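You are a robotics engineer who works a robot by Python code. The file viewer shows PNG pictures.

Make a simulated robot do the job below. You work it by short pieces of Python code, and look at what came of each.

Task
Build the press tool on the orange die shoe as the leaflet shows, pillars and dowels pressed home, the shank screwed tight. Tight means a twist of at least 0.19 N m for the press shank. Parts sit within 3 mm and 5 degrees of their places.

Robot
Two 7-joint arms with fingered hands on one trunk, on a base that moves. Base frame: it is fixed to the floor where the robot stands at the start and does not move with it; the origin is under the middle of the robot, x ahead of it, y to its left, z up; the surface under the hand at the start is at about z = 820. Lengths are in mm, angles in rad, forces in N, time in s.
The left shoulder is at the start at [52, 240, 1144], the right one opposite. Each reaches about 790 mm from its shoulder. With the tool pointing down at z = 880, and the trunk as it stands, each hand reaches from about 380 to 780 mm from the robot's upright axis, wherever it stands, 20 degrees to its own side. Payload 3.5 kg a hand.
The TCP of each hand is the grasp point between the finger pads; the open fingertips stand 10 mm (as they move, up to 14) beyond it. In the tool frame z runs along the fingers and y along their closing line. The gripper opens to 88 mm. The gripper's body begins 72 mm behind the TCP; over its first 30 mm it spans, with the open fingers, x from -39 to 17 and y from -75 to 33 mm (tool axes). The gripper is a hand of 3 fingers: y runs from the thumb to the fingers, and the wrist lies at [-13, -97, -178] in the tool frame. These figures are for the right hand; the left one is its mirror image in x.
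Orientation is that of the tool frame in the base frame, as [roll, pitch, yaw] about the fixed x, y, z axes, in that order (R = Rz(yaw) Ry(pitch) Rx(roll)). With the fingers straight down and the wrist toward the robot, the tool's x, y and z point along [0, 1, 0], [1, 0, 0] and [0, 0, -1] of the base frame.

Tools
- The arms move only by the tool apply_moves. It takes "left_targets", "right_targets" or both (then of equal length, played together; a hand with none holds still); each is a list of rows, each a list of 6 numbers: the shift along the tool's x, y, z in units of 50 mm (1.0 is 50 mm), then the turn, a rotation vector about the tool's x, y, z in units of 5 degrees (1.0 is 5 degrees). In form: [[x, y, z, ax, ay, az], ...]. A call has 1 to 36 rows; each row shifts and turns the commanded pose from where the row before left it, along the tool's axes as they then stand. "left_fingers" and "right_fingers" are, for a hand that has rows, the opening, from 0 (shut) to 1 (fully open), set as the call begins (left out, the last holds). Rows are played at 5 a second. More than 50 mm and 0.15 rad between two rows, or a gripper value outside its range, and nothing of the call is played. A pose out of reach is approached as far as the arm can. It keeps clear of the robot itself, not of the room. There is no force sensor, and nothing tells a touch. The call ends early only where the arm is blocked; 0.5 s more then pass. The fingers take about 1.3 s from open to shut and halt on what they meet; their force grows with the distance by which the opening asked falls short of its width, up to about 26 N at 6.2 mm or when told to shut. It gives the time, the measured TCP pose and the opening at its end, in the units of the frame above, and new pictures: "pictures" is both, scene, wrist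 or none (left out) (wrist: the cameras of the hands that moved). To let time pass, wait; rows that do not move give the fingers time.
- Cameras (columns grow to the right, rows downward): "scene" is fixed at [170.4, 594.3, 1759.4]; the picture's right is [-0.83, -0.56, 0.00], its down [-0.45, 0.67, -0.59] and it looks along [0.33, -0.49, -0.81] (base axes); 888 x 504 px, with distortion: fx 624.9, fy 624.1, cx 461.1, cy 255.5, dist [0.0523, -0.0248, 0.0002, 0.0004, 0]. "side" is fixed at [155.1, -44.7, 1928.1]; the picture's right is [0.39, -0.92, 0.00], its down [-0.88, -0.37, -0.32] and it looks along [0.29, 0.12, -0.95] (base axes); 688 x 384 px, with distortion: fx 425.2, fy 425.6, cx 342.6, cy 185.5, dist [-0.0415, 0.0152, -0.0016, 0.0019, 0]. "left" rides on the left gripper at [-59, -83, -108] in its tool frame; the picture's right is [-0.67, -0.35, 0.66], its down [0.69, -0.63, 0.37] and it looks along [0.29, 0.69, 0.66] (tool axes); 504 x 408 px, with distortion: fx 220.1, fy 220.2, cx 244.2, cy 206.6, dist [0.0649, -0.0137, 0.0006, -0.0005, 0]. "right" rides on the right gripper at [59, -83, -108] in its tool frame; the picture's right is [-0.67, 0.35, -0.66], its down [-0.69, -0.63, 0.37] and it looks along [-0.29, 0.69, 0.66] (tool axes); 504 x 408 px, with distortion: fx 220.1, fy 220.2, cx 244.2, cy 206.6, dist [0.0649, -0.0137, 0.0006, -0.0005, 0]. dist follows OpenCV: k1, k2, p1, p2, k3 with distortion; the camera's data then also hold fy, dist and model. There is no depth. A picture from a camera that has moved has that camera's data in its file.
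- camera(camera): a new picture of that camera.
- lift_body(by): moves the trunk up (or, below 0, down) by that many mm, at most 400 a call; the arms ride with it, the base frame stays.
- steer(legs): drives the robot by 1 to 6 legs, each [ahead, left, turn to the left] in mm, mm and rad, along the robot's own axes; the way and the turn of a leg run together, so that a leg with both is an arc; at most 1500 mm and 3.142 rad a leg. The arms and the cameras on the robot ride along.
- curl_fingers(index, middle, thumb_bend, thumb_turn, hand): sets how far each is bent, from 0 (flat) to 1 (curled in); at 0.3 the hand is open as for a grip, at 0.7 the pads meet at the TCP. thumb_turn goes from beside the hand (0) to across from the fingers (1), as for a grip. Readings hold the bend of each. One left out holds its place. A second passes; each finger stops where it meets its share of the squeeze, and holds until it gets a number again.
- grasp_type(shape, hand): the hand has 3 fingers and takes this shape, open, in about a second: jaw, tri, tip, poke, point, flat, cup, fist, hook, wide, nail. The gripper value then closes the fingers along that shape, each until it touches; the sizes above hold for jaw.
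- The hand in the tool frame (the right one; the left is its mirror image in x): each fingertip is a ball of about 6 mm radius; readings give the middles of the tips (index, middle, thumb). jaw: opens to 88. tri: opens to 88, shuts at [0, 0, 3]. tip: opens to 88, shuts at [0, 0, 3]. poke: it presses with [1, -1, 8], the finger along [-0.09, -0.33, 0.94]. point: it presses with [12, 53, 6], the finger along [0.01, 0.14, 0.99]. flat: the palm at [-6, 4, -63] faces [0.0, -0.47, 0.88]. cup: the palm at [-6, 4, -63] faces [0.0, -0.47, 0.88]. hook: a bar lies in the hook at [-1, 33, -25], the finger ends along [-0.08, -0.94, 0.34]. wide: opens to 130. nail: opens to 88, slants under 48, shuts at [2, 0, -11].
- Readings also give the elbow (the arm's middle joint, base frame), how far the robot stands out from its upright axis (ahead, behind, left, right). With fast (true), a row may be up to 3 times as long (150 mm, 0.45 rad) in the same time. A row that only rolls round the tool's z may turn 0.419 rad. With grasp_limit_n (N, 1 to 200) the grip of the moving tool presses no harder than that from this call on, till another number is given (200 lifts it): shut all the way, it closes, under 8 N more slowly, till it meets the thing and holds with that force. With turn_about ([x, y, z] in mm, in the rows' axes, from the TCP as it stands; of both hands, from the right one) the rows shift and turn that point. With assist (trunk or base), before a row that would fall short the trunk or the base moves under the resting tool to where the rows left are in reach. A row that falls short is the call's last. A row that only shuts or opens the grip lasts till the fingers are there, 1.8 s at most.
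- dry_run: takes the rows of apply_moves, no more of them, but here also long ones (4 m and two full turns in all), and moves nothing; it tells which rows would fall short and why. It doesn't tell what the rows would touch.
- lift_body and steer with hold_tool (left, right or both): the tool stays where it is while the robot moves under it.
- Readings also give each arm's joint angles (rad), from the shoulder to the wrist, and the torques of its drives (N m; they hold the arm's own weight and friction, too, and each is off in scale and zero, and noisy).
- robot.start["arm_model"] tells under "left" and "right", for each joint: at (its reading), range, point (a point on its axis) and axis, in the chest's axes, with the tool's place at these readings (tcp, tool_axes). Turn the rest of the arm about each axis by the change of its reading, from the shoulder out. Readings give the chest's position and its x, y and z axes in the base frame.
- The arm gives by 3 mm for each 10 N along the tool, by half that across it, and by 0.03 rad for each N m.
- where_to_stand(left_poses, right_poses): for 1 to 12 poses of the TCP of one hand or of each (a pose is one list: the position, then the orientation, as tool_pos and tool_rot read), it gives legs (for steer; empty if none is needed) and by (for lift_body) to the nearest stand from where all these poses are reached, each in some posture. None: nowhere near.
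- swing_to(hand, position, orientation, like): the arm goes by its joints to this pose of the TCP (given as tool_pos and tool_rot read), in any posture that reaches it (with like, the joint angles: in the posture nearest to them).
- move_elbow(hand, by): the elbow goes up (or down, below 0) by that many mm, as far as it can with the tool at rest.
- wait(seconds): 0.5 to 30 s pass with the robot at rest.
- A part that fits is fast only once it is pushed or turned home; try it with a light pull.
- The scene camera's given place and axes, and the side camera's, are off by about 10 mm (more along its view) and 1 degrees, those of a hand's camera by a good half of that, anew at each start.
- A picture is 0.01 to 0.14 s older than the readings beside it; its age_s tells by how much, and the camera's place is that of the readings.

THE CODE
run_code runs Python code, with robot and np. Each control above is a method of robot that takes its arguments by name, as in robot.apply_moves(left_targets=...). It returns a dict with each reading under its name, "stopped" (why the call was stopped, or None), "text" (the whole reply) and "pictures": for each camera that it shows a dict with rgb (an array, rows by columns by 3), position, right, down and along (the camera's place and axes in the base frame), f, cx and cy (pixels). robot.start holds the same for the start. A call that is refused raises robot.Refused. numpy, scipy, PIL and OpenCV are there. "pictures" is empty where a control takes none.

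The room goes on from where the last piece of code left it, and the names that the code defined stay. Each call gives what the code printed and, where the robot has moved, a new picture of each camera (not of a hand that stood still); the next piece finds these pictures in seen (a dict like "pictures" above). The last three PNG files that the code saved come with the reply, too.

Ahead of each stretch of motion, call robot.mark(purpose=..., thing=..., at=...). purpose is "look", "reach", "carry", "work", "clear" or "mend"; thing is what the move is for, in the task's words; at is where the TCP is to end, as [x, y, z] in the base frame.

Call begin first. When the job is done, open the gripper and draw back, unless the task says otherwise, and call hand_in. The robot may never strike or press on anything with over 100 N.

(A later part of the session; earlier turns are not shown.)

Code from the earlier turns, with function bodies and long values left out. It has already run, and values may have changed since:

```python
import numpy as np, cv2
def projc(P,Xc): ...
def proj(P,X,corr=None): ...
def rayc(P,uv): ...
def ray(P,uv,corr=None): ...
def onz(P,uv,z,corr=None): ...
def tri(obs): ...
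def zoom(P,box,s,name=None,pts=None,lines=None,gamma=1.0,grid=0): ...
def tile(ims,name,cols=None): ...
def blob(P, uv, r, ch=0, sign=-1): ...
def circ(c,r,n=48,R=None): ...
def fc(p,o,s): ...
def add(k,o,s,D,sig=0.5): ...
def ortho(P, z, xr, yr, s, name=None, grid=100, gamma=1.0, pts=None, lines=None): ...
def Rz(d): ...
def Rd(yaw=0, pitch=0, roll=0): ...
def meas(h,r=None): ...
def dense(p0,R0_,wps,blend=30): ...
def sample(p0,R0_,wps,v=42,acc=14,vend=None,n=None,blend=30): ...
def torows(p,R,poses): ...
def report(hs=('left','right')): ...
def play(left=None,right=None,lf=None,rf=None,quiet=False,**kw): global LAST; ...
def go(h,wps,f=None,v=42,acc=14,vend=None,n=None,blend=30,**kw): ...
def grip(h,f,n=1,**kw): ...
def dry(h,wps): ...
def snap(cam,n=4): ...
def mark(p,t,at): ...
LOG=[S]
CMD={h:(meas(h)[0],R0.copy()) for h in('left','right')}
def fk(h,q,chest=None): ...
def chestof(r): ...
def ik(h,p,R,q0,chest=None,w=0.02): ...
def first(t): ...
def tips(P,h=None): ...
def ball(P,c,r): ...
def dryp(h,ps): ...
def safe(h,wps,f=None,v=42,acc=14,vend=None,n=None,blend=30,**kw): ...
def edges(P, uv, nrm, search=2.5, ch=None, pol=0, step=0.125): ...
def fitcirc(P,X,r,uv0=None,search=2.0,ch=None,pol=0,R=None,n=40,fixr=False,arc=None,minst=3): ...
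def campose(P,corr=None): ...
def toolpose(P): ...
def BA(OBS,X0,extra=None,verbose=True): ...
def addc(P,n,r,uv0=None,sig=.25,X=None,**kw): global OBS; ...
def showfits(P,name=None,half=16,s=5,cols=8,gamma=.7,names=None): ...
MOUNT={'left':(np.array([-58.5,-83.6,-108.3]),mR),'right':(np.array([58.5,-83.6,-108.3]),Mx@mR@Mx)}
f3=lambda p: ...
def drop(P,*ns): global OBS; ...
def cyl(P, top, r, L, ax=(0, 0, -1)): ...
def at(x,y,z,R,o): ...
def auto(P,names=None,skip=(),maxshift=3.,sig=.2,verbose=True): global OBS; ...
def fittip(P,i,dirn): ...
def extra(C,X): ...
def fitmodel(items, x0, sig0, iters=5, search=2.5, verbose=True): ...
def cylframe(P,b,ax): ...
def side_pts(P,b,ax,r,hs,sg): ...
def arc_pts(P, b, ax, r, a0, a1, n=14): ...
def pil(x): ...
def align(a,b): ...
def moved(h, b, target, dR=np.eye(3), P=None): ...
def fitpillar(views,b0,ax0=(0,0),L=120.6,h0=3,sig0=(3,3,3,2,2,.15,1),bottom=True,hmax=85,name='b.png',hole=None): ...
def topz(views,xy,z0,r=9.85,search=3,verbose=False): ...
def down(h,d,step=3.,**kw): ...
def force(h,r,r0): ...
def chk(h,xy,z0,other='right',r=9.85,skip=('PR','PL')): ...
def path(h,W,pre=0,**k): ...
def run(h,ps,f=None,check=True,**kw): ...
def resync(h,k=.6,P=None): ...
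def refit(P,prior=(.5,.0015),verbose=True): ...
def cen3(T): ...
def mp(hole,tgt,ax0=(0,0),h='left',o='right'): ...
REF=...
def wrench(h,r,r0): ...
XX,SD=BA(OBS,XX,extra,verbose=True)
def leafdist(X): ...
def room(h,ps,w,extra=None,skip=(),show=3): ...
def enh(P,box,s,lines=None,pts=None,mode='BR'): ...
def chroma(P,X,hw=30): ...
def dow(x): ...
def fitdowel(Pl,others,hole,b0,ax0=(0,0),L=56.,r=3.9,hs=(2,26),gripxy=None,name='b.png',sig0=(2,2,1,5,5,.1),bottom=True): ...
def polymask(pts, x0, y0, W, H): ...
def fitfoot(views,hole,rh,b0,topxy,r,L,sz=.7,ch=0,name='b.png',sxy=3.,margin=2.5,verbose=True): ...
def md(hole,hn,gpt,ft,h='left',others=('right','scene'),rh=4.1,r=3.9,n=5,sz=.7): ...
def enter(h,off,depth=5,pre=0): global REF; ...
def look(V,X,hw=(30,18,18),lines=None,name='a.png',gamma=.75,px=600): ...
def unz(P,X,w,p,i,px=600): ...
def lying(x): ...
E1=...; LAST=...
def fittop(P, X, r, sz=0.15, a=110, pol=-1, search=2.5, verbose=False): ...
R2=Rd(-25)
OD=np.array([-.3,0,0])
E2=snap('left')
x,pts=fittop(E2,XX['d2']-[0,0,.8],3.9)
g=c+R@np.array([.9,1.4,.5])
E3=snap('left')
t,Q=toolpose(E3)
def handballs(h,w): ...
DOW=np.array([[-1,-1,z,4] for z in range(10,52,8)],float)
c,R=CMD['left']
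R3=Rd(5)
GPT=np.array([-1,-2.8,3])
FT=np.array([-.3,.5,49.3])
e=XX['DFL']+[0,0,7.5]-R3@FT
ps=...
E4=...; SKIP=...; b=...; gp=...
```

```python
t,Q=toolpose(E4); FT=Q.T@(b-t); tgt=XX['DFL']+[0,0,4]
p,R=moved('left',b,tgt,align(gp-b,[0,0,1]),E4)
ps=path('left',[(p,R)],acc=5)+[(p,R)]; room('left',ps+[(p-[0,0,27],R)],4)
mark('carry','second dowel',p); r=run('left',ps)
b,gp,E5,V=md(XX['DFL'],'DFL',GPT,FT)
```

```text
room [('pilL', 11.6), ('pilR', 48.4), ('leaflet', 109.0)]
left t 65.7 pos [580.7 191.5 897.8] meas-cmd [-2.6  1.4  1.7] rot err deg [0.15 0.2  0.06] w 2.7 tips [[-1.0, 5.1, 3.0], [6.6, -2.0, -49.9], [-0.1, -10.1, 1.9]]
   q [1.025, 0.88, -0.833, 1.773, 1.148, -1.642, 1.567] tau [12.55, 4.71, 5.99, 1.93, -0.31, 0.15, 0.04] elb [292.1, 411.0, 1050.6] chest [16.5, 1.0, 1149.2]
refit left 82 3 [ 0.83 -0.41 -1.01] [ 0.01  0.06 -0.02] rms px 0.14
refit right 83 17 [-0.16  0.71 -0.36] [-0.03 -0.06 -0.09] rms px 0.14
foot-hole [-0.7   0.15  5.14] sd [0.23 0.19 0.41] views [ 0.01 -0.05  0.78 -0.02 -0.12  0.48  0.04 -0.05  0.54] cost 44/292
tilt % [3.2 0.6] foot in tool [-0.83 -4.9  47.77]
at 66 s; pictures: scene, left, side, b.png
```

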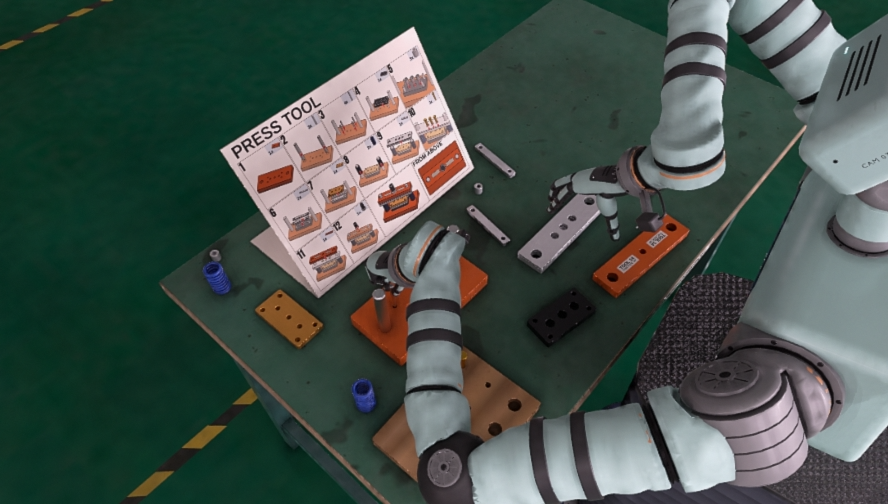

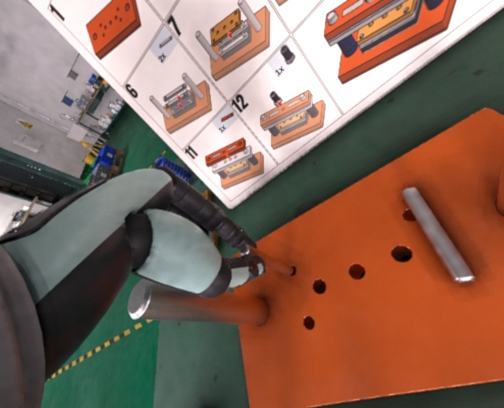

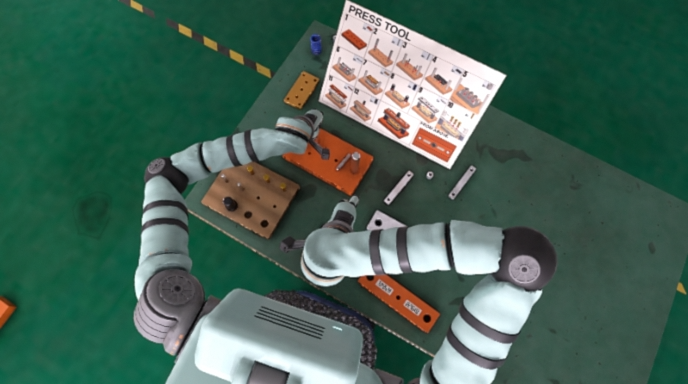

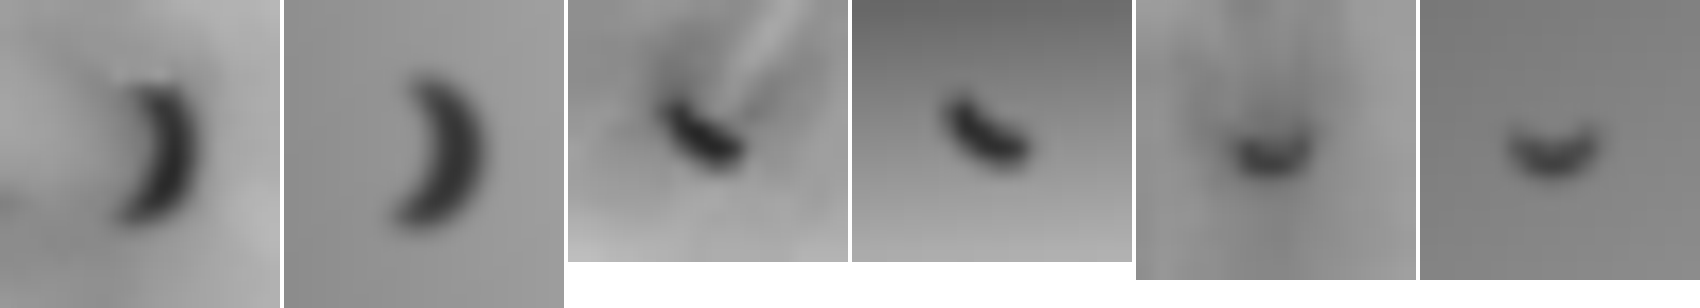

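```python
def enter2(h,b,gp,hole,Pl,depth=5,k=.8):
    global REF
    REF=LAST; H=(b-hole)[2]; ax=(gp-b)/(gp-b)[2]*[k,k,1]; p,R=moved(h,b,hole+[0,0,H],align(ax,[0,0,1]),Pl)
    zs=[max(H-4,0)*.5,max(H-3.5,0),H-2,H-.5,H+1]+list(np.arange(H+3,H+depth-.9,2.5))+[H+depth]
    r=play(**{h:[(p-[0,0,z],R) for z in zs]}); F=force(h,LAST,REF); print('force',F); return F
def after(hole,hn,h='left',o='right',L=50):
    V=[snap(h),snap(o),snap('scene')]
    for P in V[:2]: auto(P,skip=SKIP+[hn],verbose=False); refit(P,verbose=False)
    look(V,hole+[0,0,22],hw=(36,20,22),lines=lambda P:cyl(P,hole,4.1,L,(0,0,1))); return V
mark('carry','second dowel',CMD['left'][0]-[0,0,22])
F=enter2('left',b,gp,XX['DFL'],E5,4); V=after(XX['DFL'],'DFL')
```

```text
left t 67.3 pos [581.7 188.  891.9] meas-cmd [-1.1 -1.7  4.9] rot err deg [-0.13 -0.23  0.07] w 2.9 tips [[-1.0, 5.1, 3.0], [6.6, -2.0, -49.9], [-0.1, -10.1, 1.9]]
   q [1.002, 0.873, -0.836, 1.782, 1.086, -1.611, 1.573] tau [9.34, 3.62, 3.07, 0.34, 0.51, 0.04, -0.03] elb [288.7, 413.4, 1043.0] chest [14.1, 0.7, 1149.4]
force [-0.1  0.2  8.2]
at 67 s; pictures: scene, left, side, a.png
```

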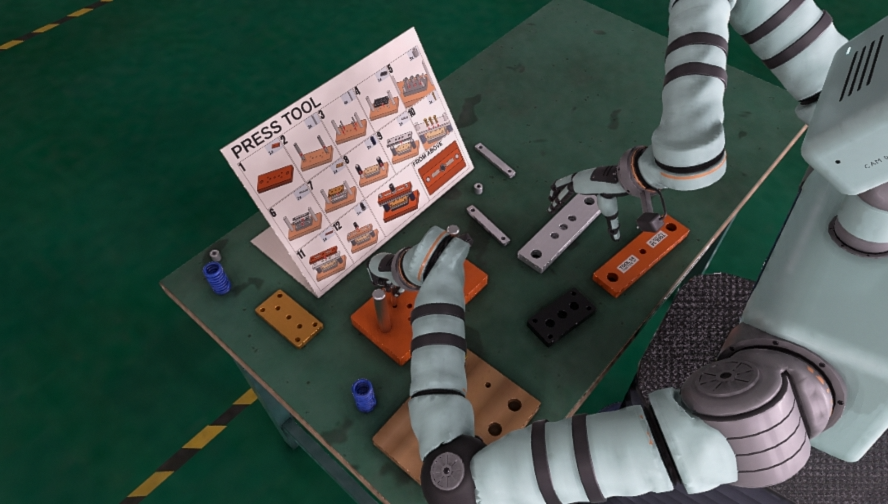

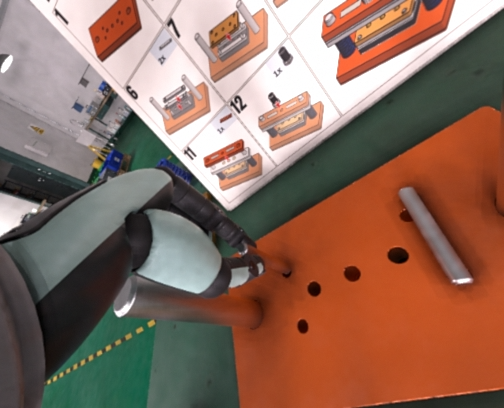

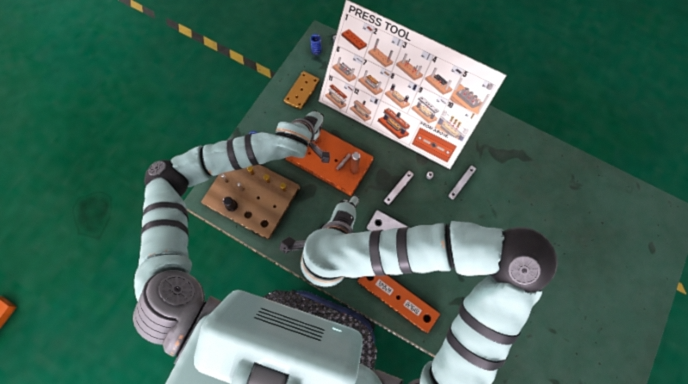

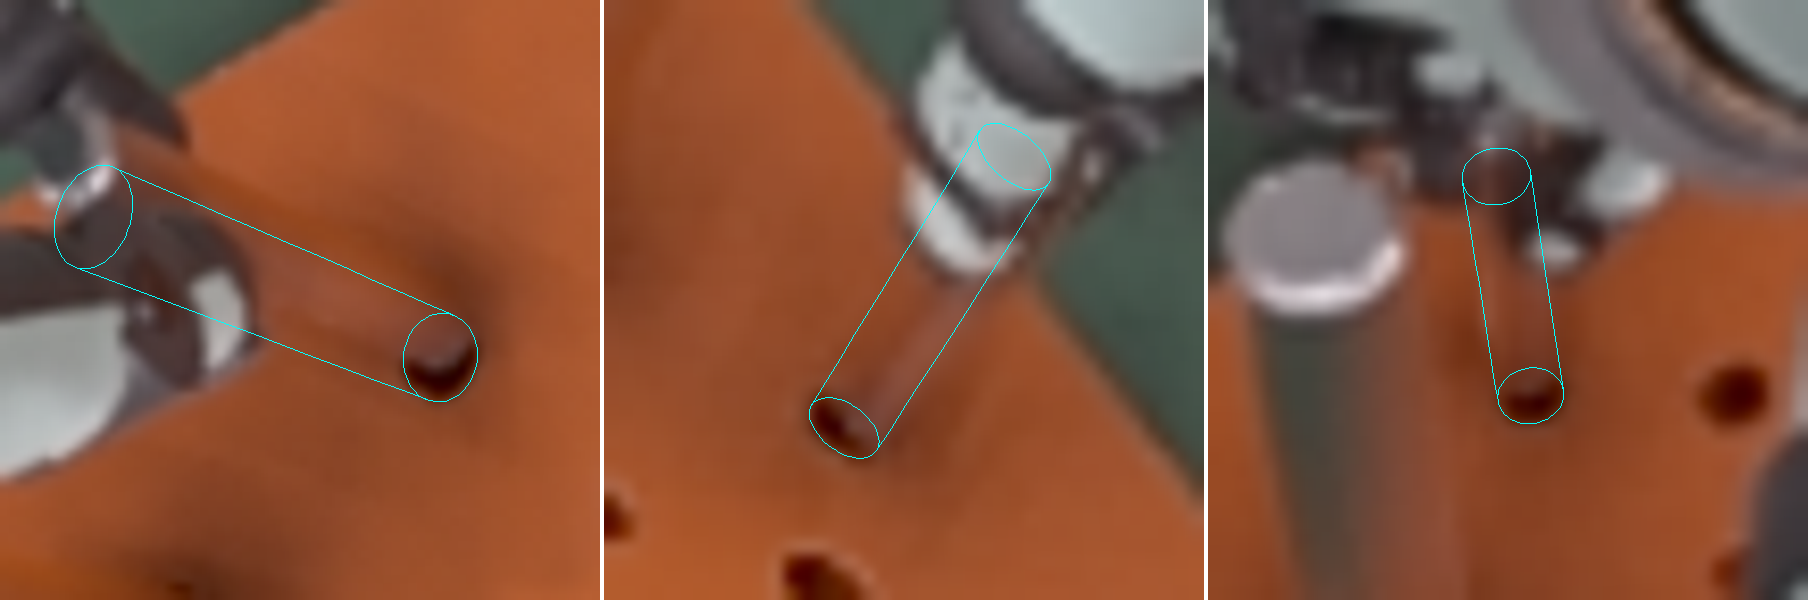

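```python
E6=V[0]; t,Q=toolpose(E6); gp=t+Q@GPT
b=fitfoot(V,XX['DFL'],4.1,XX['DFL']+[2,-1.5,1.8],gp,3.9,40,sz=1.0); FT=Q.T@(b-t); print('foot in tool',FT.round(2),'tilt',((gp-b)/(gp-b)[2]*100).round(1),'tcp',t)
c,R=CMD['left']; off=b-XX['DFL']; p=c+[-off[0]*.8,-off[1]*.8,4.8]
mark('mend','second dowel',p)
r=play(left=[(c+[0,0,3],R),(c+[0,0,4.8],R),(p,R),(p,R)]); print(force('left',LAST,REF))
b,gp,E7,V=md(XX['DFL'],'DFL',GPT,FT); print(toolpose(E7)[0]-CMD['left'][0])
```

```text
foot-hole [ 1.73 -2.13  2.31] sd [0.29 0.22 0.43] views [-0.13 -0.2   0.73  0.01 -0.05  0.54  0.11 -0.08  0.56] cost 52/298
foot in tool [-0.92 -3.86 45.4 ] tilt [ -2.3   0.5 100. ] tcp [580.02346717 188.41287777 892.33093926]
left t 68.1 pos [579.4 191.3 893.6] meas-cmd [-2.  -0.1  1.8] rot err deg [-0.19 -0.12  0.01] w 2.3 tips [[-1.0, 5.1, 3.0], [6.6, -2.0, -49.9], [-0.1, -10.1, 1.9]]
   q [0.998, 0.883, -0.833, 1.794, 1.093, -1.616, 1.576] tau [11.31, 4.77, 5.1, 1.33, -0.07, 0.14, -0.01] elb [286.8, 414.4, 1042.9] chest [14.6, 1.5, 1149.3]
[-0.2 -0.1  2.8]
refit left 88 4 [ 0.1  -0.25 -0.73] [-0.    0.02 -0.02] rms px 0.09
refit right 89 19 [-0.31  0.27  0.24] [-0.04 -0.07 -0.08] rms px 0.15
foot-hole [ 2.18 -1.53  1.91] sd [0.33 0.25 0.53] views [-0.03 -0.12  0.79 -0.04 -0.07  0.62  0.08 -0.16  0.61] cost 51/296
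tilt % [-6.3  5.2] foot in tool [-3.06 -2.26 46.88]
[-2.63929483 -0.33333938  1.46656999]
at 68 s; pictures: scene, side, b.png
```

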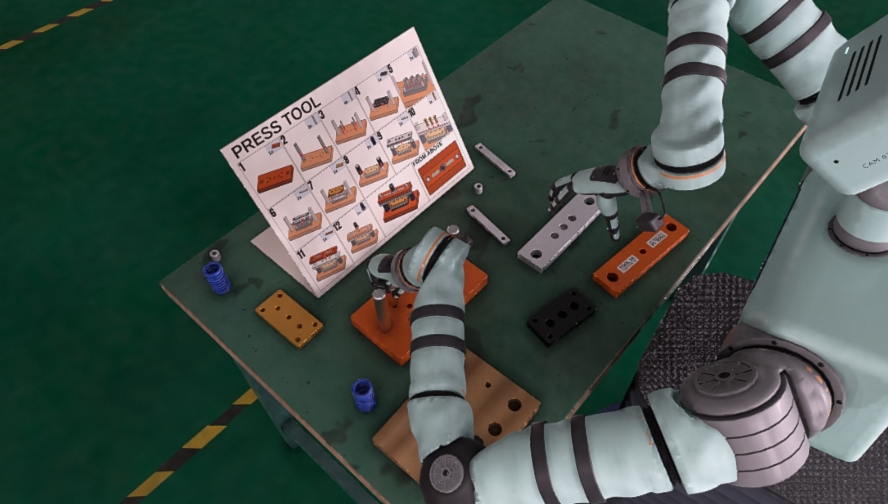

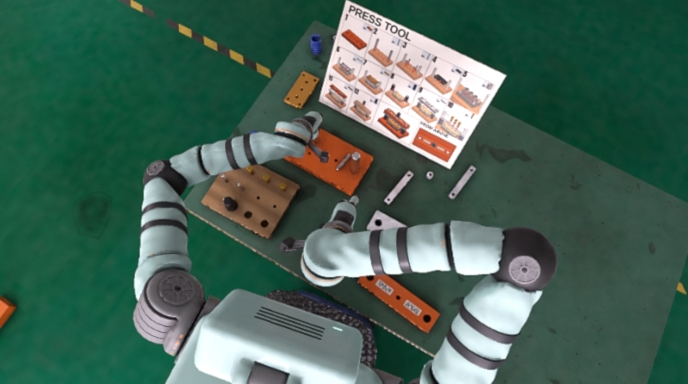

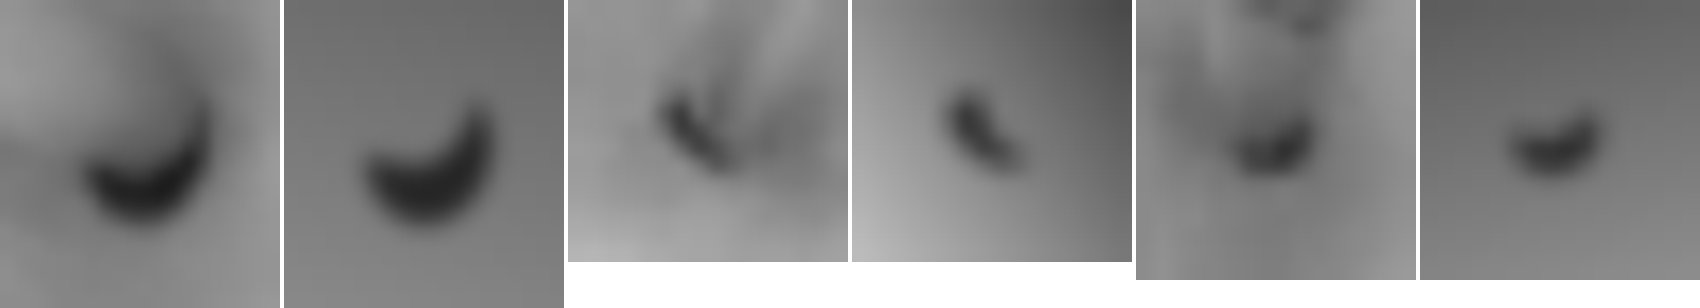

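```python
c,R=CMD['left']; p=c+[0,0,2.8]; t,Q=toolpose(E7); FT=Q.T@(b-t)
mark('mend','second dowel',p)
r=play(left=[(p,R),(p,R)]); print(force('left',LAST,REF))
b,gp,E8,V=md(XX['DFL'],'DFL',GPT,FT); print(toolpose(E8)[0]-CMD['left'][0])
look(V,XX['DFL']+[0,0,25],hw=(40,22,22),lines=lambda P:cyl(P,b,3.9,53,gp-b),gamma=.7)
```

```text
left t 68.8 pos [579.8 192.8 895.1] meas-cmd [-1.6  1.4  0.5] rot err deg [-0.19 -0.12  0.01] w 2.2 tips [[-1.0, 5.1, 3.0], [6.6, -2.0, -49.9], [1.4, -9.7, 1.8]]
   q [1.002, 0.885, -0.831, 1.794, 1.1, -1.618, 1.573] tau [12.89, 5.65, 5.99, 1.75, -0.23, 0.11, 0.05] elb [289.5, 415.5, 1044.2] chest [16.3, 0.9, 1149.1]
[ 0.6 -0.4 -0.4]
refit left 91 3 [ 1.04  0.01 -0.28] [-0.01  0.05 -0.01] rms px 0.08
refit right 92 17 [ 0.24 -0.22  0.28] [ 0.04  0.03 -0.05] rms px 0.39
foot-hole [0.98 1.5  3.07] sd [0.25 0.19 0.37] views [-0.19  0.06  0.84 -0.06 -0.04  0.52 -0.07 -0.06  0.55] cost 52/301
tilt % [-0.8  1. ] foot in tool [-0.96 -4.47 47.07]
[-1.45278911  0.84164266  0.1377693 ]
at 69 s; pictures: scene, side, b.png, a.png
```

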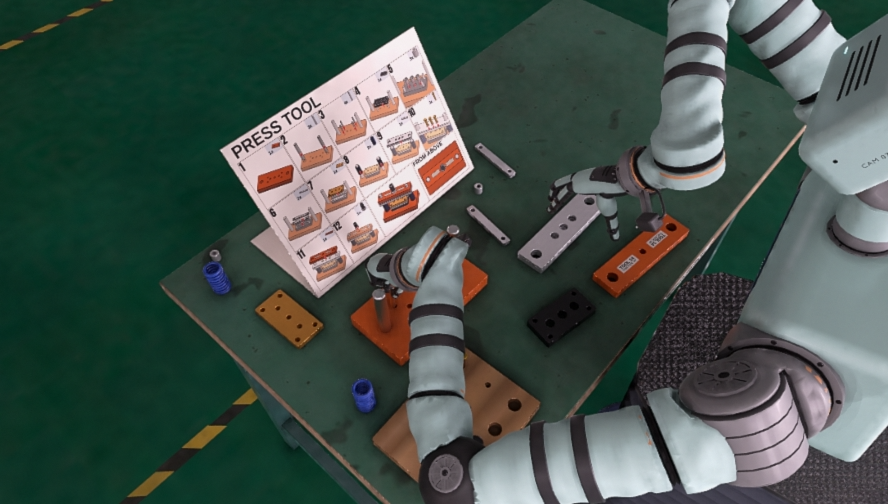

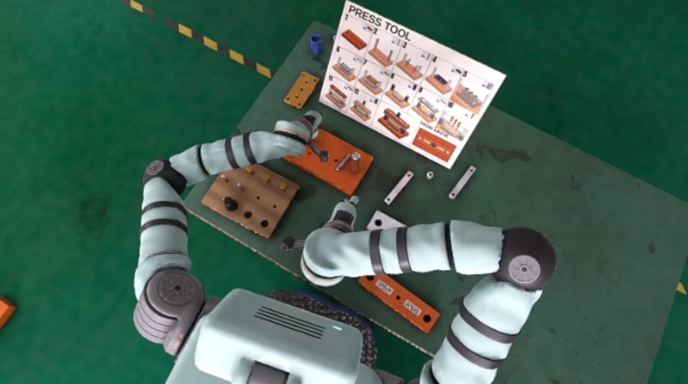

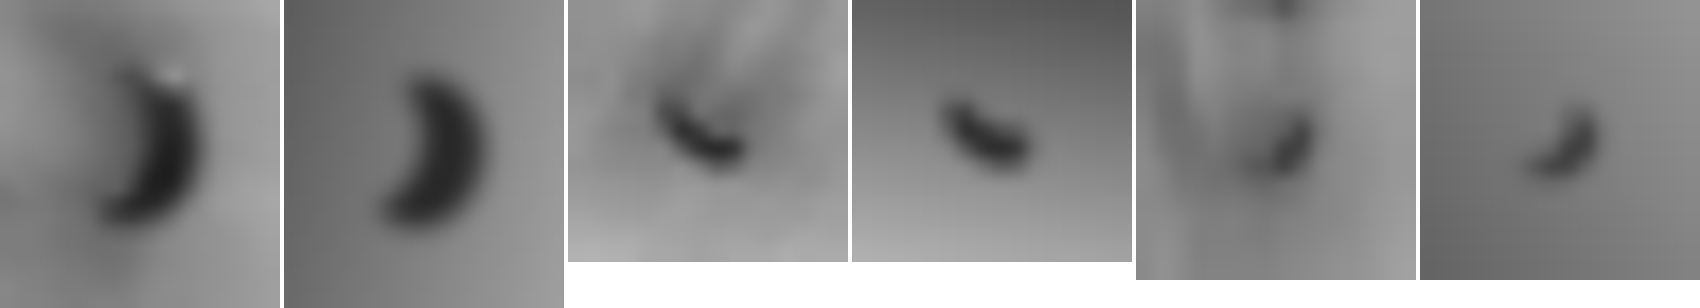

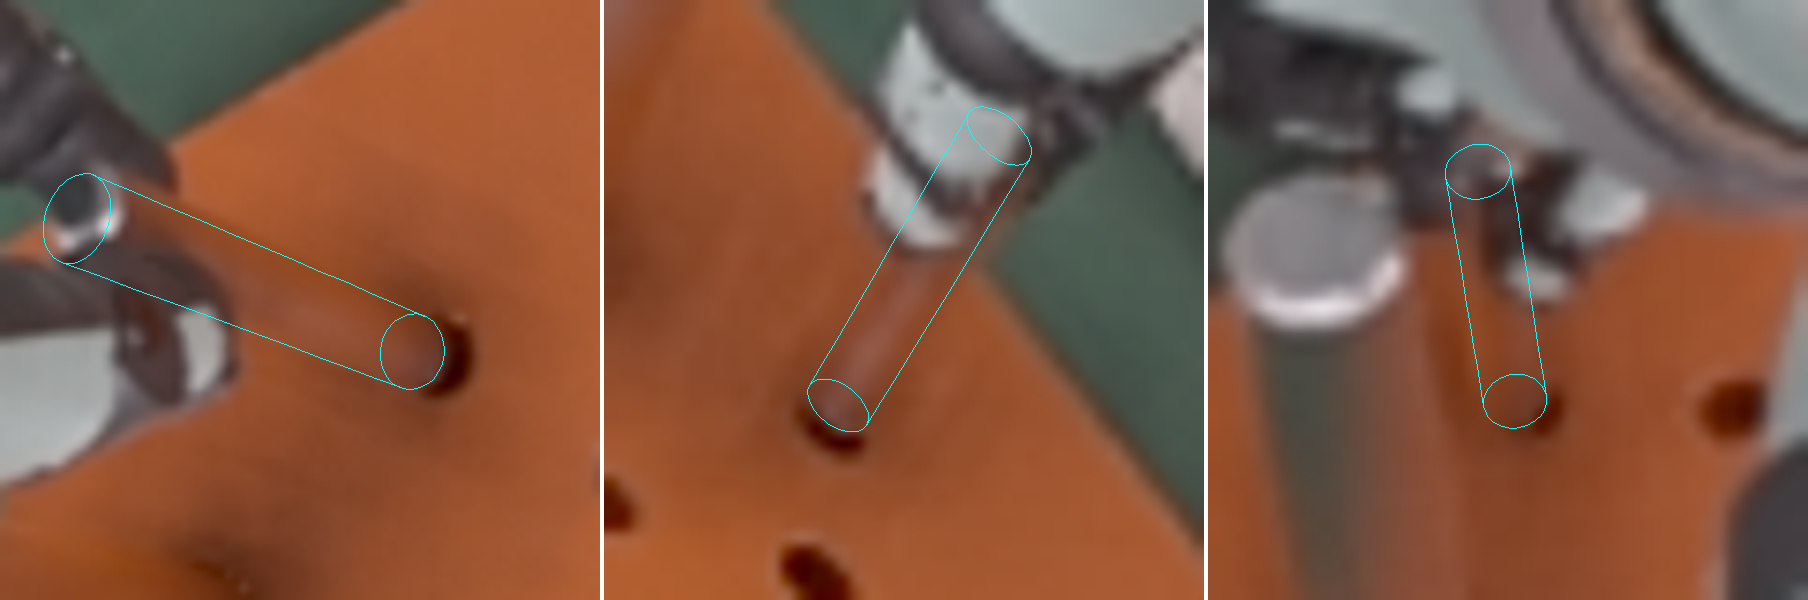

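```python
def nudge(h,d,n=2):
    c,R=CMD[h]; return play(**{h:[(c+np.array(d,float)*min(1,(i+1)/max(n-1,1)),R) for i in range(n)]},quiet=True)
t,Q=toolpose(E8); FT=Q.T@(b-t); off=b-XX['DFL']
nudge('left',[-off[0],-off[1],0])
b,gp,E9,V=md(XX['DFL'],'DFL',GPT,FT); print(toolpose(E9)[0]-CMD['left'][0]); off=b-XX['DFL']
if np.hypot(*off[:2])<1.0:
    REF=LAST; c,R=CMD['left']; p=c-[off[0],off[1],0]
    play(left=[(p-[0,0,z],R) for z in(0,1.2,2.4,4)]); print(force('left',LAST,REF)); V=after(XX['DFL'],'DFL')
```

```text
refit left 94 4 [ 0.41  0.14 -1.08] [-0.02  0.05  0.  ] rms px 0.07
refit right 95 17 [ 0.22 -0.05  0.19] [ 0.04  0.02 -0.06] rms px 0.12
foot-hole [ 1.15 -0.29  3.21] sd [0.28 0.22 0.46] views [-0.21 -0.14  0.75 -0.01 -0.12  0.49  0.01 -0.05  0.59] cost 47/296
tilt % [-1.8  0.3] foot in tool [-0.79 -4.03 48.09]
[-0.75714169  0.27201182  1.28564202]
at 69 s; pictures: scene, side, b.png
```

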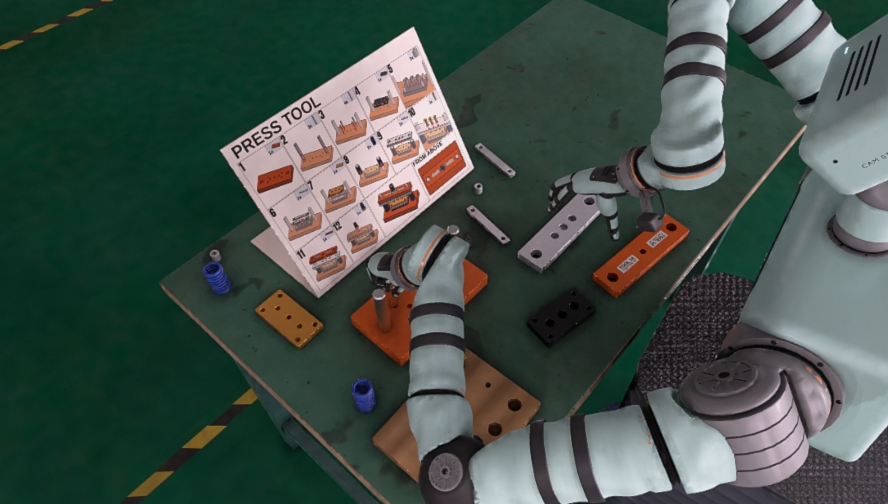

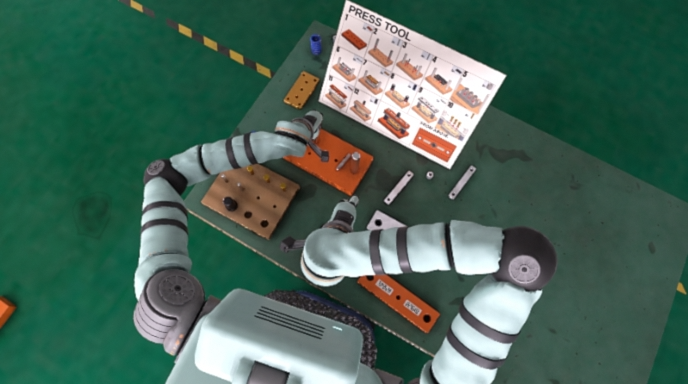

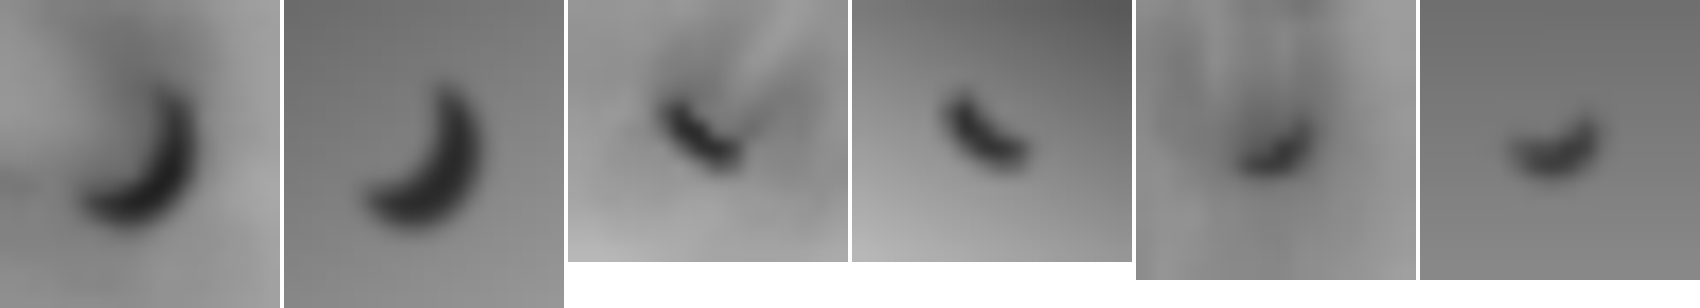

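```python
REF=LAST; c,R=CMD['left']; p=c-[off[0],off[1],0]
play(left=[(p-[0,0,z],R) for z in(0,1.2,2.4,4)]); print(force('left',LAST,REF)); V=after(XX['DFL'],'DFL'); print(toolpose(V[0])[0]-CMD['left'][0])
```

```text
left t 70.6 pos [577.5 190.8 893.6] meas-cmd [-1.7  0.6  3. ] rot err deg [-0.19 -0.12  0.01] w 2.1 tips [[-1.0, 5.1, 3.0], [6.6, -2.0, -49.9], [1.4, -9.7, 1.8]]
   q [0.997, 0.885, -0.833, 1.805, 1.093, -1.621, 1.583] tau [10.94, 4.34, 4.62, 1.43, 0.04, 0.11, 0.01] elb [287.8, 418.2, 1044.4] chest [15.3, 0.6, 1148.3]
[0.1 0.  3.4]
[-2.80029579  0.27784283  3.02880347]
at 71 s; pictures: scene, left, side, a.png
```

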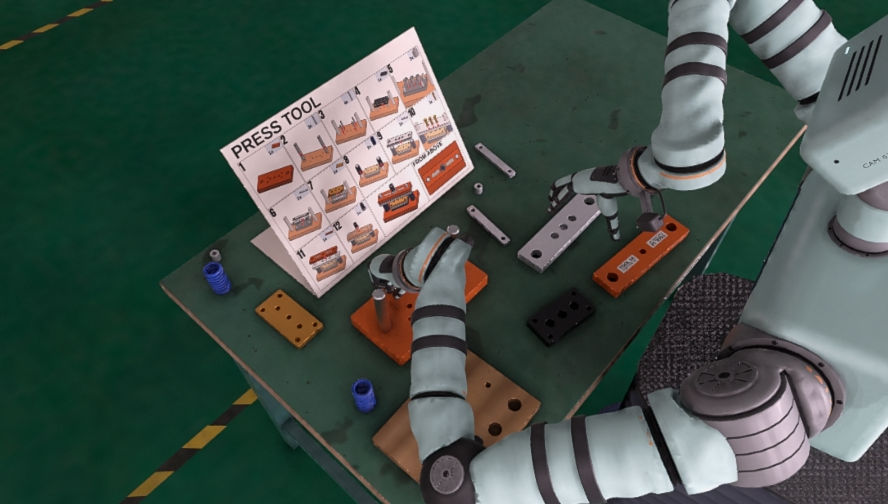

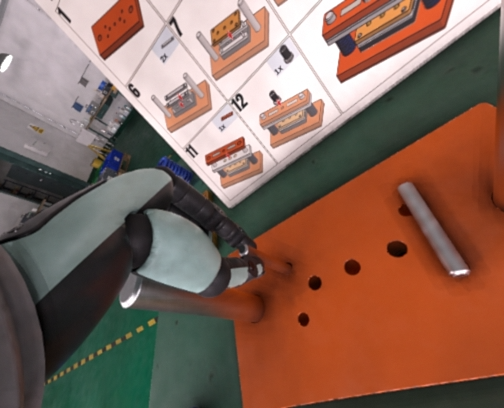

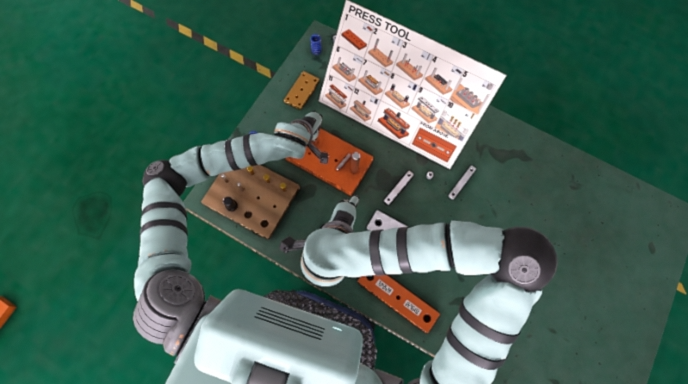

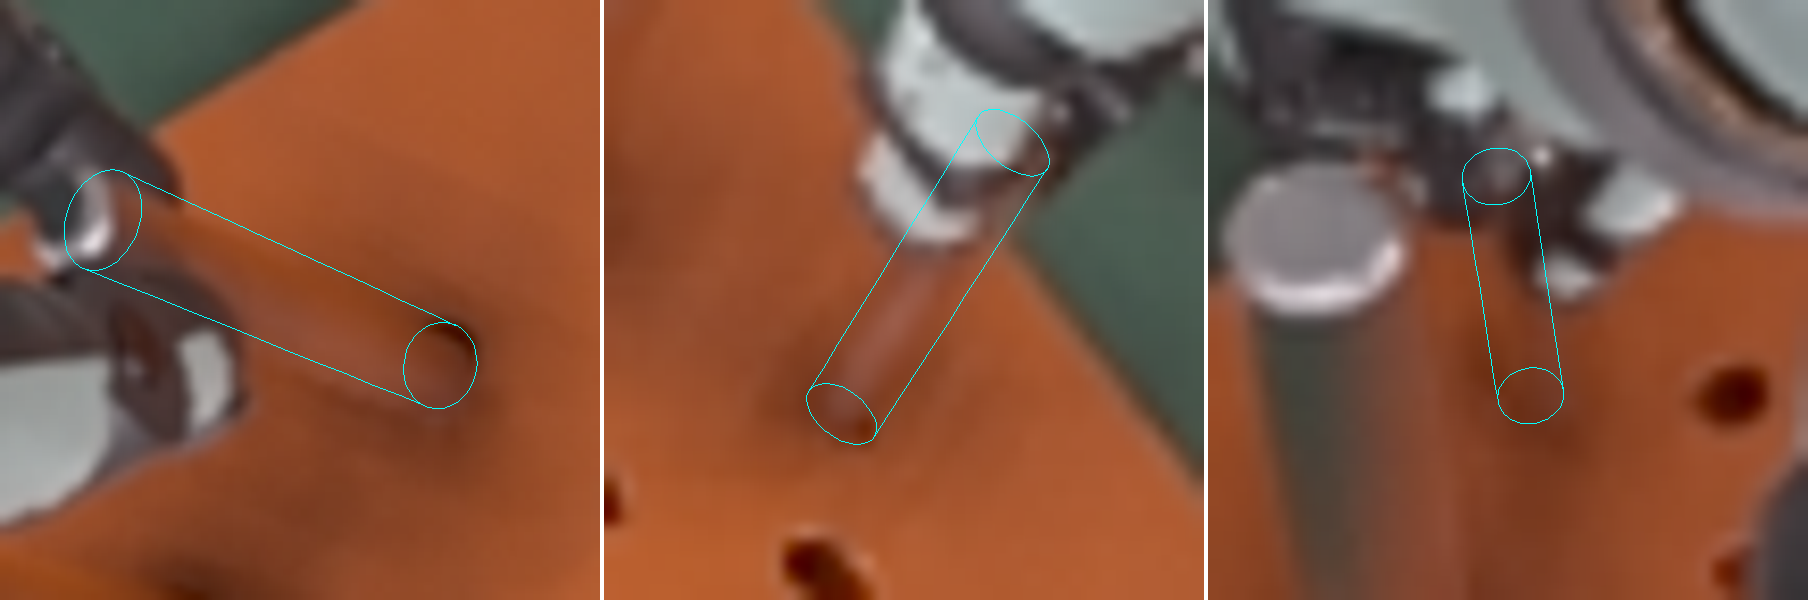

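```python
E10=V[0]; t,Q=toolpose(E10); gp=t+Q@GPT
b=fitfoot(V,XX['DFL'],4.1,XX['DFL']+[-1.3,1,1.8],gp,3.9,40,sz=.4); FTfree=np.array([-.85,-4.3,47.5])
print('foot in tool',(Q.T@(b-t)).round(2),'free foot would be',(t+Q@FTfree-XX['DFL']).round(2),'tilt',((gp-b)/(gp-b)[2]*100).round(1))
p,R,pts,axs=fk('left',LAST['left_joint angles']); J=np.c_[np.cross(axs,p-pts),axs*200].T
print((J[:3]).round(0)); print((np.linalg.pinv(J)[:,:3]*1000).round(2).T)
prev=None
for r in LOG[-8:]:
    pp=fk('left',r['left_joint angles'],chestof(r))[0]; print(r['t'],r['left_tool_pos'],pp.round(1),r['left_joint angles'],r['chest position'],r['chest axes'][0],r['robot x, y, heading'],r['right_tool_pos'])
```

```text
foot-hole [-1.76  0.88  1.76] sd [0.24 0.19 0.29] views [-0.21 -0.79  0.96 -0.09 -0.3   0.57  0.11 -0.1   0.51] cost 55/291
foot in tool [ 0.07 -3.64 47.29] free foot would be [-2.33 -0.1   1.53] tilt [ -2.5  -1.7 100. ]
[[ 242.   98.  185. -169. -143.   12.   12.]
 [-164.  528.   17. -299. -109. -188.  -29.]
 [ 499.   95.  365.  134.  -85.   13.    8.]]
[[ 1.51 -1.58 -0.09 -4.52 -0.38  2.12 -2.98]
 [-1.24  2.45  0.93  0.43  0.28  2.19 -2.14]
 [ 1.51  0.82  0.82  1.01  2.84 -2.28  0.61]]
62.1 [374.4, 271.3, 875.2] [372.  270.6 877.6] [0.304, 1.543, -0.518, 2.421, 1.087, -0.969, 1.014] [13.7, 2.4, 1148.2] [0.99, -0.0002, -0.1413] [2.1, 4.6, 0.006] [343.4, 22.5, 1061.8]
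64.8 [571.7, 190.4, 903.7] [571.5 188.6 905.9] [1.031, 0.892, -0.831, 1.801, 1.19, -1.679, 1.59] [16.6, 1.1, 1149.2] [0.9898, -0.0002, -0.1422] [2.1, 4.6, 0.006] [343.4, 22.5, 1061.8]
65.7 [580.7, 191.5, 897.8] [579.5 189.8 901.2] [1.025, 0.88, -0.833, 1.773, 1.148, -1.642, 1.567] [16.5, 1.0, 1149.2] [0.9898, -0.0001, -0.1421] [2.1, 4.6, 0.006] [343.5, 22.4, 1061.8]
67.3 [581.7, 188.0, 891.9] [578.7 187.8 895.7] [1.002, 0.873, -0.836, 1.782, 1.086, -1.611, 1.573] [14.1, 0.7, 1149.4] [0.9901, -0.0001, -0.1407] [2.1, 4.6, 0.006] [342.0, 21.7, 1062.9]
68.1 [579.4, 191.3, 893.6] [576.4 191.  896. ] [0.998, 0.883, -0.833, 1.794, 1.093, -1.616, 1.576] [14.6, 1.5, 1149.3] [0.9899, -0.0001, -0.1417] [2.1, 4.6, 0.006] [342.5, 21.8, 1062.9]
68.8 [579.8, 192.8, 895.1] [578.5 190.5 897.8] [1.002, 0.885, -0.831, 1.794, 1.1, -1.618, 1.573] [16.3, 0.9, 1149.1] [0.9898, -0.0001, -0.1422] [2.1, 4.6, 0.006] [340.8, 22.1, 1060.7]
69.4 [580.8, 190.4, 895.6] [578.3 188.6 898.3] [1.005, 0.881, -0.833, 1.794, 1.1, -1.623, 1.578] [16.2, 0.8, 1149.2] [0.9898, -0.0001, -0.1421] [2.1, 4.6, 0.006] [340.8, 22.1, 1060.7]
70.6 [577.5, 190.8, 893.6] [575.3 188.8 896.3] [0.997, 0.885, -0.833, 1.805, 1.093, -1.621, 1.583] [15.3, 0.6, 1148.3] [0.9899, -0.0001, -0.1415] [2.1, 4.6, 0.006] [340.3, 22.0, 1060.8]
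at 71 s; pictures: b.png
```

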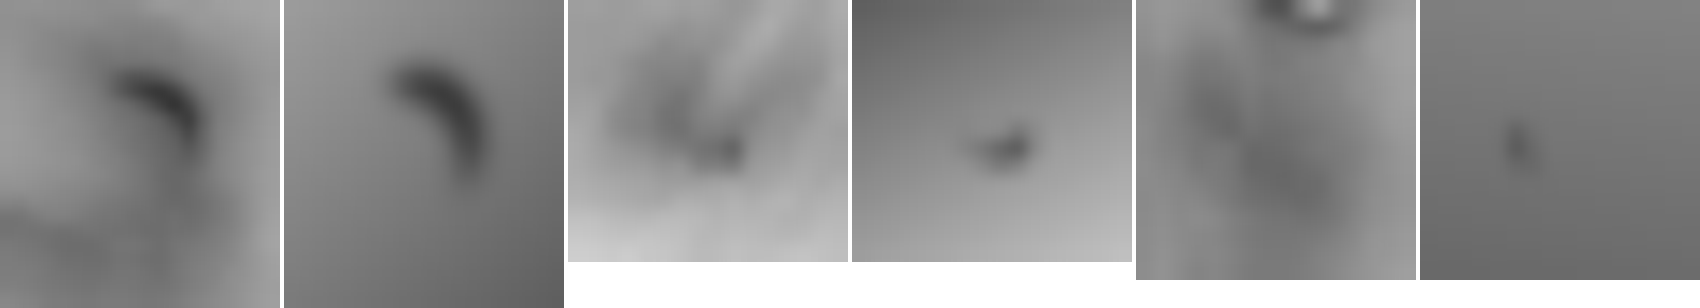

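```python
Qs=np.array([r['left_joint angles'] for r in LOG])
steps=np.linspace(.0025,.015,6000); sc=np.zeros_like(steps)
for j in range(7):
    q=np.unique(Qs[:,j]); sc+=np.abs(np.exp(2j*np.pi*q[None]/steps[:,None]).sum(1))**2/len(q)
k=np.argsort(-sc)[:8]; print(np.c_[steps[k]*1000,sc[k]].round(3),sc.mean())
d=np.abs(np.diff(Qs,axis=0)).ravel(); print(np.bincount((d[d<.02]*1000).round().astype(int)))
Qr=np.array([r['right_joint angles'] for r in LOG]); print(np.unique(Qr,axis=0))
for r in LOG[-9:]: print(r['t'],r['left_tool_rot'],r['left_joint torques'])
```

```text
[[ 3.554 15.654]
 [ 3.556 15.583]
 [ 3.559 14.873]
 [ 6.842 14.644]
 [ 6.844 14.545]
 [ 6.84  14.456]
 [ 6.847 14.226]
 [ 6.73  14.   ]] 5.825540950019259
[40  6 19 12 12 14  7 20  4  6  3  3  7  2  8  3  5  2  7  2]
[[ 2.211  0.651 -1.452  2.258 -2.299  1.834 -1.616]
 [ 2.211  0.651 -1.452  2.264 -2.299  1.836 -1.613]
 [ 2.213  0.648 -1.45   2.262 -2.299  1.838 -1.611]
 [ 2.213  0.649 -1.452  2.262 -2.299  1.838 -1.613]
 [ 2.213  0.649 -1.452  2.264 -2.299  1.838 -1.613]
 [ 2.213  0.649 -1.45   2.26  -2.297  1.838 -1.614]
 [ 2.213  0.651 -1.45   2.262 -2.299  1.838 -1.613]
 [ 2.213  0.651 -1.45   2.264 -2.299  1.838 -1.613]
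 [ 2.215  0.648 -1.45   2.264 -2.299  1.84  -1.611]
 [ 2.215  0.649 -1.45   2.262 -2.297  1.838 -1.614]
 [ 2.215  0.649 -1.45   2.262 -2.297  1.838 -1.613]
 [ 2.215  0.651 -1.449  2.264 -2.299  1.838 -1.613]
 [ 2.217  0.648 -1.449  2.264 -2.297  1.84  -1.611]
 [ 2.217  0.649 -1.449  2.264 -2.297  1.84  -1.613]
 [ 2.217  0.649 -1.449  2.264 -2.297  1.841 -1.611]
 [ 2.217  0.651 -1.449  2.262 -2.295  1.84  -1.614]
 [ 2.218  0.649 -1.447  2.264 -2.295  1.841 -1.613]
 [ 2.218  0.649 -1.447  2.265 -2.295  1.841 -1.611]
 [ 2.218  0.651 -1.447  2.265 -2.295  1.841 -1.613]
 [ 2.218  0.651 -1.447  2.267 -2.295  1.841 -1.611]
 [ 2.218  0.653 -1.447  2.262 -2.293  1.84  -1.616]
 [ 2.218  0.654 -1.447  2.264 -2.293  1.84  -1.616]
 [ 2.22   0.651 -1.445  2.264 -2.293  1.841 -1.614]
 [ 2.22   0.651 -1.445  2.264 -2.293  1.843 -1.614]
 [ 2.22   0.654 -1.445  2.262 -2.292  1.841 -1.618]]
60.3 [-3.139, -0.003, 1.134] [5.67, 8.65, 4.9, 1.16, -0.11, 0.31, 0.05]
62.1 [-3.14, -0.003, 1.134] [5.52, 8.33, 4.73, 1.26, 0.01, 0.26, 0.05]
64.8 [-3.14, 0.005, 1.656] [12.37, 5.33, 6.12, 1.65, -0.28, 0.21, 0.04]
65.7 [3.128, 0.005, 1.659] [12.55, 4.71, 5.99, 1.93, -0.31, 0.15, 0.04]
67.3 [3.095, 0.008, 1.659] [9.34, 3.62, 3.07, 0.34, 0.51, 0.04, -0.03]
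68.1 [3.097, 0.009, 1.658] [11.31, 4.77, 5.1, 1.33, -0.07, 0.14, -0.01]
68.8 [3.097, 0.009, 1.658] [12.89, 5.65, 5.99, 1.75, -0.23, 0.11, 0.05]
69.4 [3.097, 0.009, 1.658] [13.0, 4.59, 5.8, 1.72, -0.23, 0.11, 0.07]
70.6 [3.097, 0.009, 1.658] [10.94, 4.34, 4.62, 1.43, 0.04, 0.11, 0.01]
at 71 s; pictures: none, as the robot has not moved
```

```python
def seek(h,hole,hn,GPT,FT,others=('right','scene'),rh=4.1,r=3.9,z0=1.9,tol=.75,maxit=6,ref=None,depth=2.6):
    # z0: the fitted foot's height when it stands on the surface
    global REF
    if ref is not None: REF=ref
    for it in range(maxit):
        F=force(h,LAST,REF); Pl=snap(h,4); V=[Pl]+[snap(k,4) for k in others]
        for P in V:
            if P['name'] in MOUNT: auto(P,skip=SKIP+[hn],verbose=False); refit(P,verbose=False)
        t,Q=toolpose(Pl); free=t+Q@FT-hole; gp=t+Q@GPT
        if F[2]<1.3 and free[2]<z0-1.6: print(it,'in: F',F,'free',free.round(2)); return True,V
        b0=hole+[free[0],free[1],max(free[2],z0)]; b=fitfoot(V,hole,rh,b0,gp,r,40,sz=.5,verbose=False); off=b-hole
        print(it,'F',F,'foot',off.round(2),'free foot',free.round(2))
        if np.hypot(*off[:2])>6: return False,V
        if F[2]>=1.3:
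            d=[-.85*free[0],-.85*free[1],F[2]*.4+.5]
        else:
            clear=(off[2]+free[2])/2-z0
            if np.hypot(*off[:2])<tol: d=[-.4*off[0],-.4*off[1],-(max(clear,0)+depth)]
            else: d=[-.8*off[0],-.8*off[1],-max(clear-.9,0)*.8]
        print('   move',np.round(d,2)); nudge(h,d,n=3 if d[2]<-2 else 2)
    return None,V
ok,V=seek('left',XX['DFL'],'DFL',GPT,FTfree); print(ok); V=after(XX['DFL'],'DFL')
```

```text
0 F [0.1 0.  3.4] foot [-1.72  0.89  1.66] free foot [-2.33 -0.1   1.54]
   move [1.98 0.08 1.86]
1 F [ 0.4 -0.4 -0.6] foot [ 0.23 -0.48  2.1 ] free foot [ 0.08 -1.07  2.32]
   move [-0.09  0.19 -2.91]
2 in: F [-1.3  0.1  1.1] free [ 0.57  0.   -2.19]
True
at 72 s; pictures: scene, side, b.png, a.png
```

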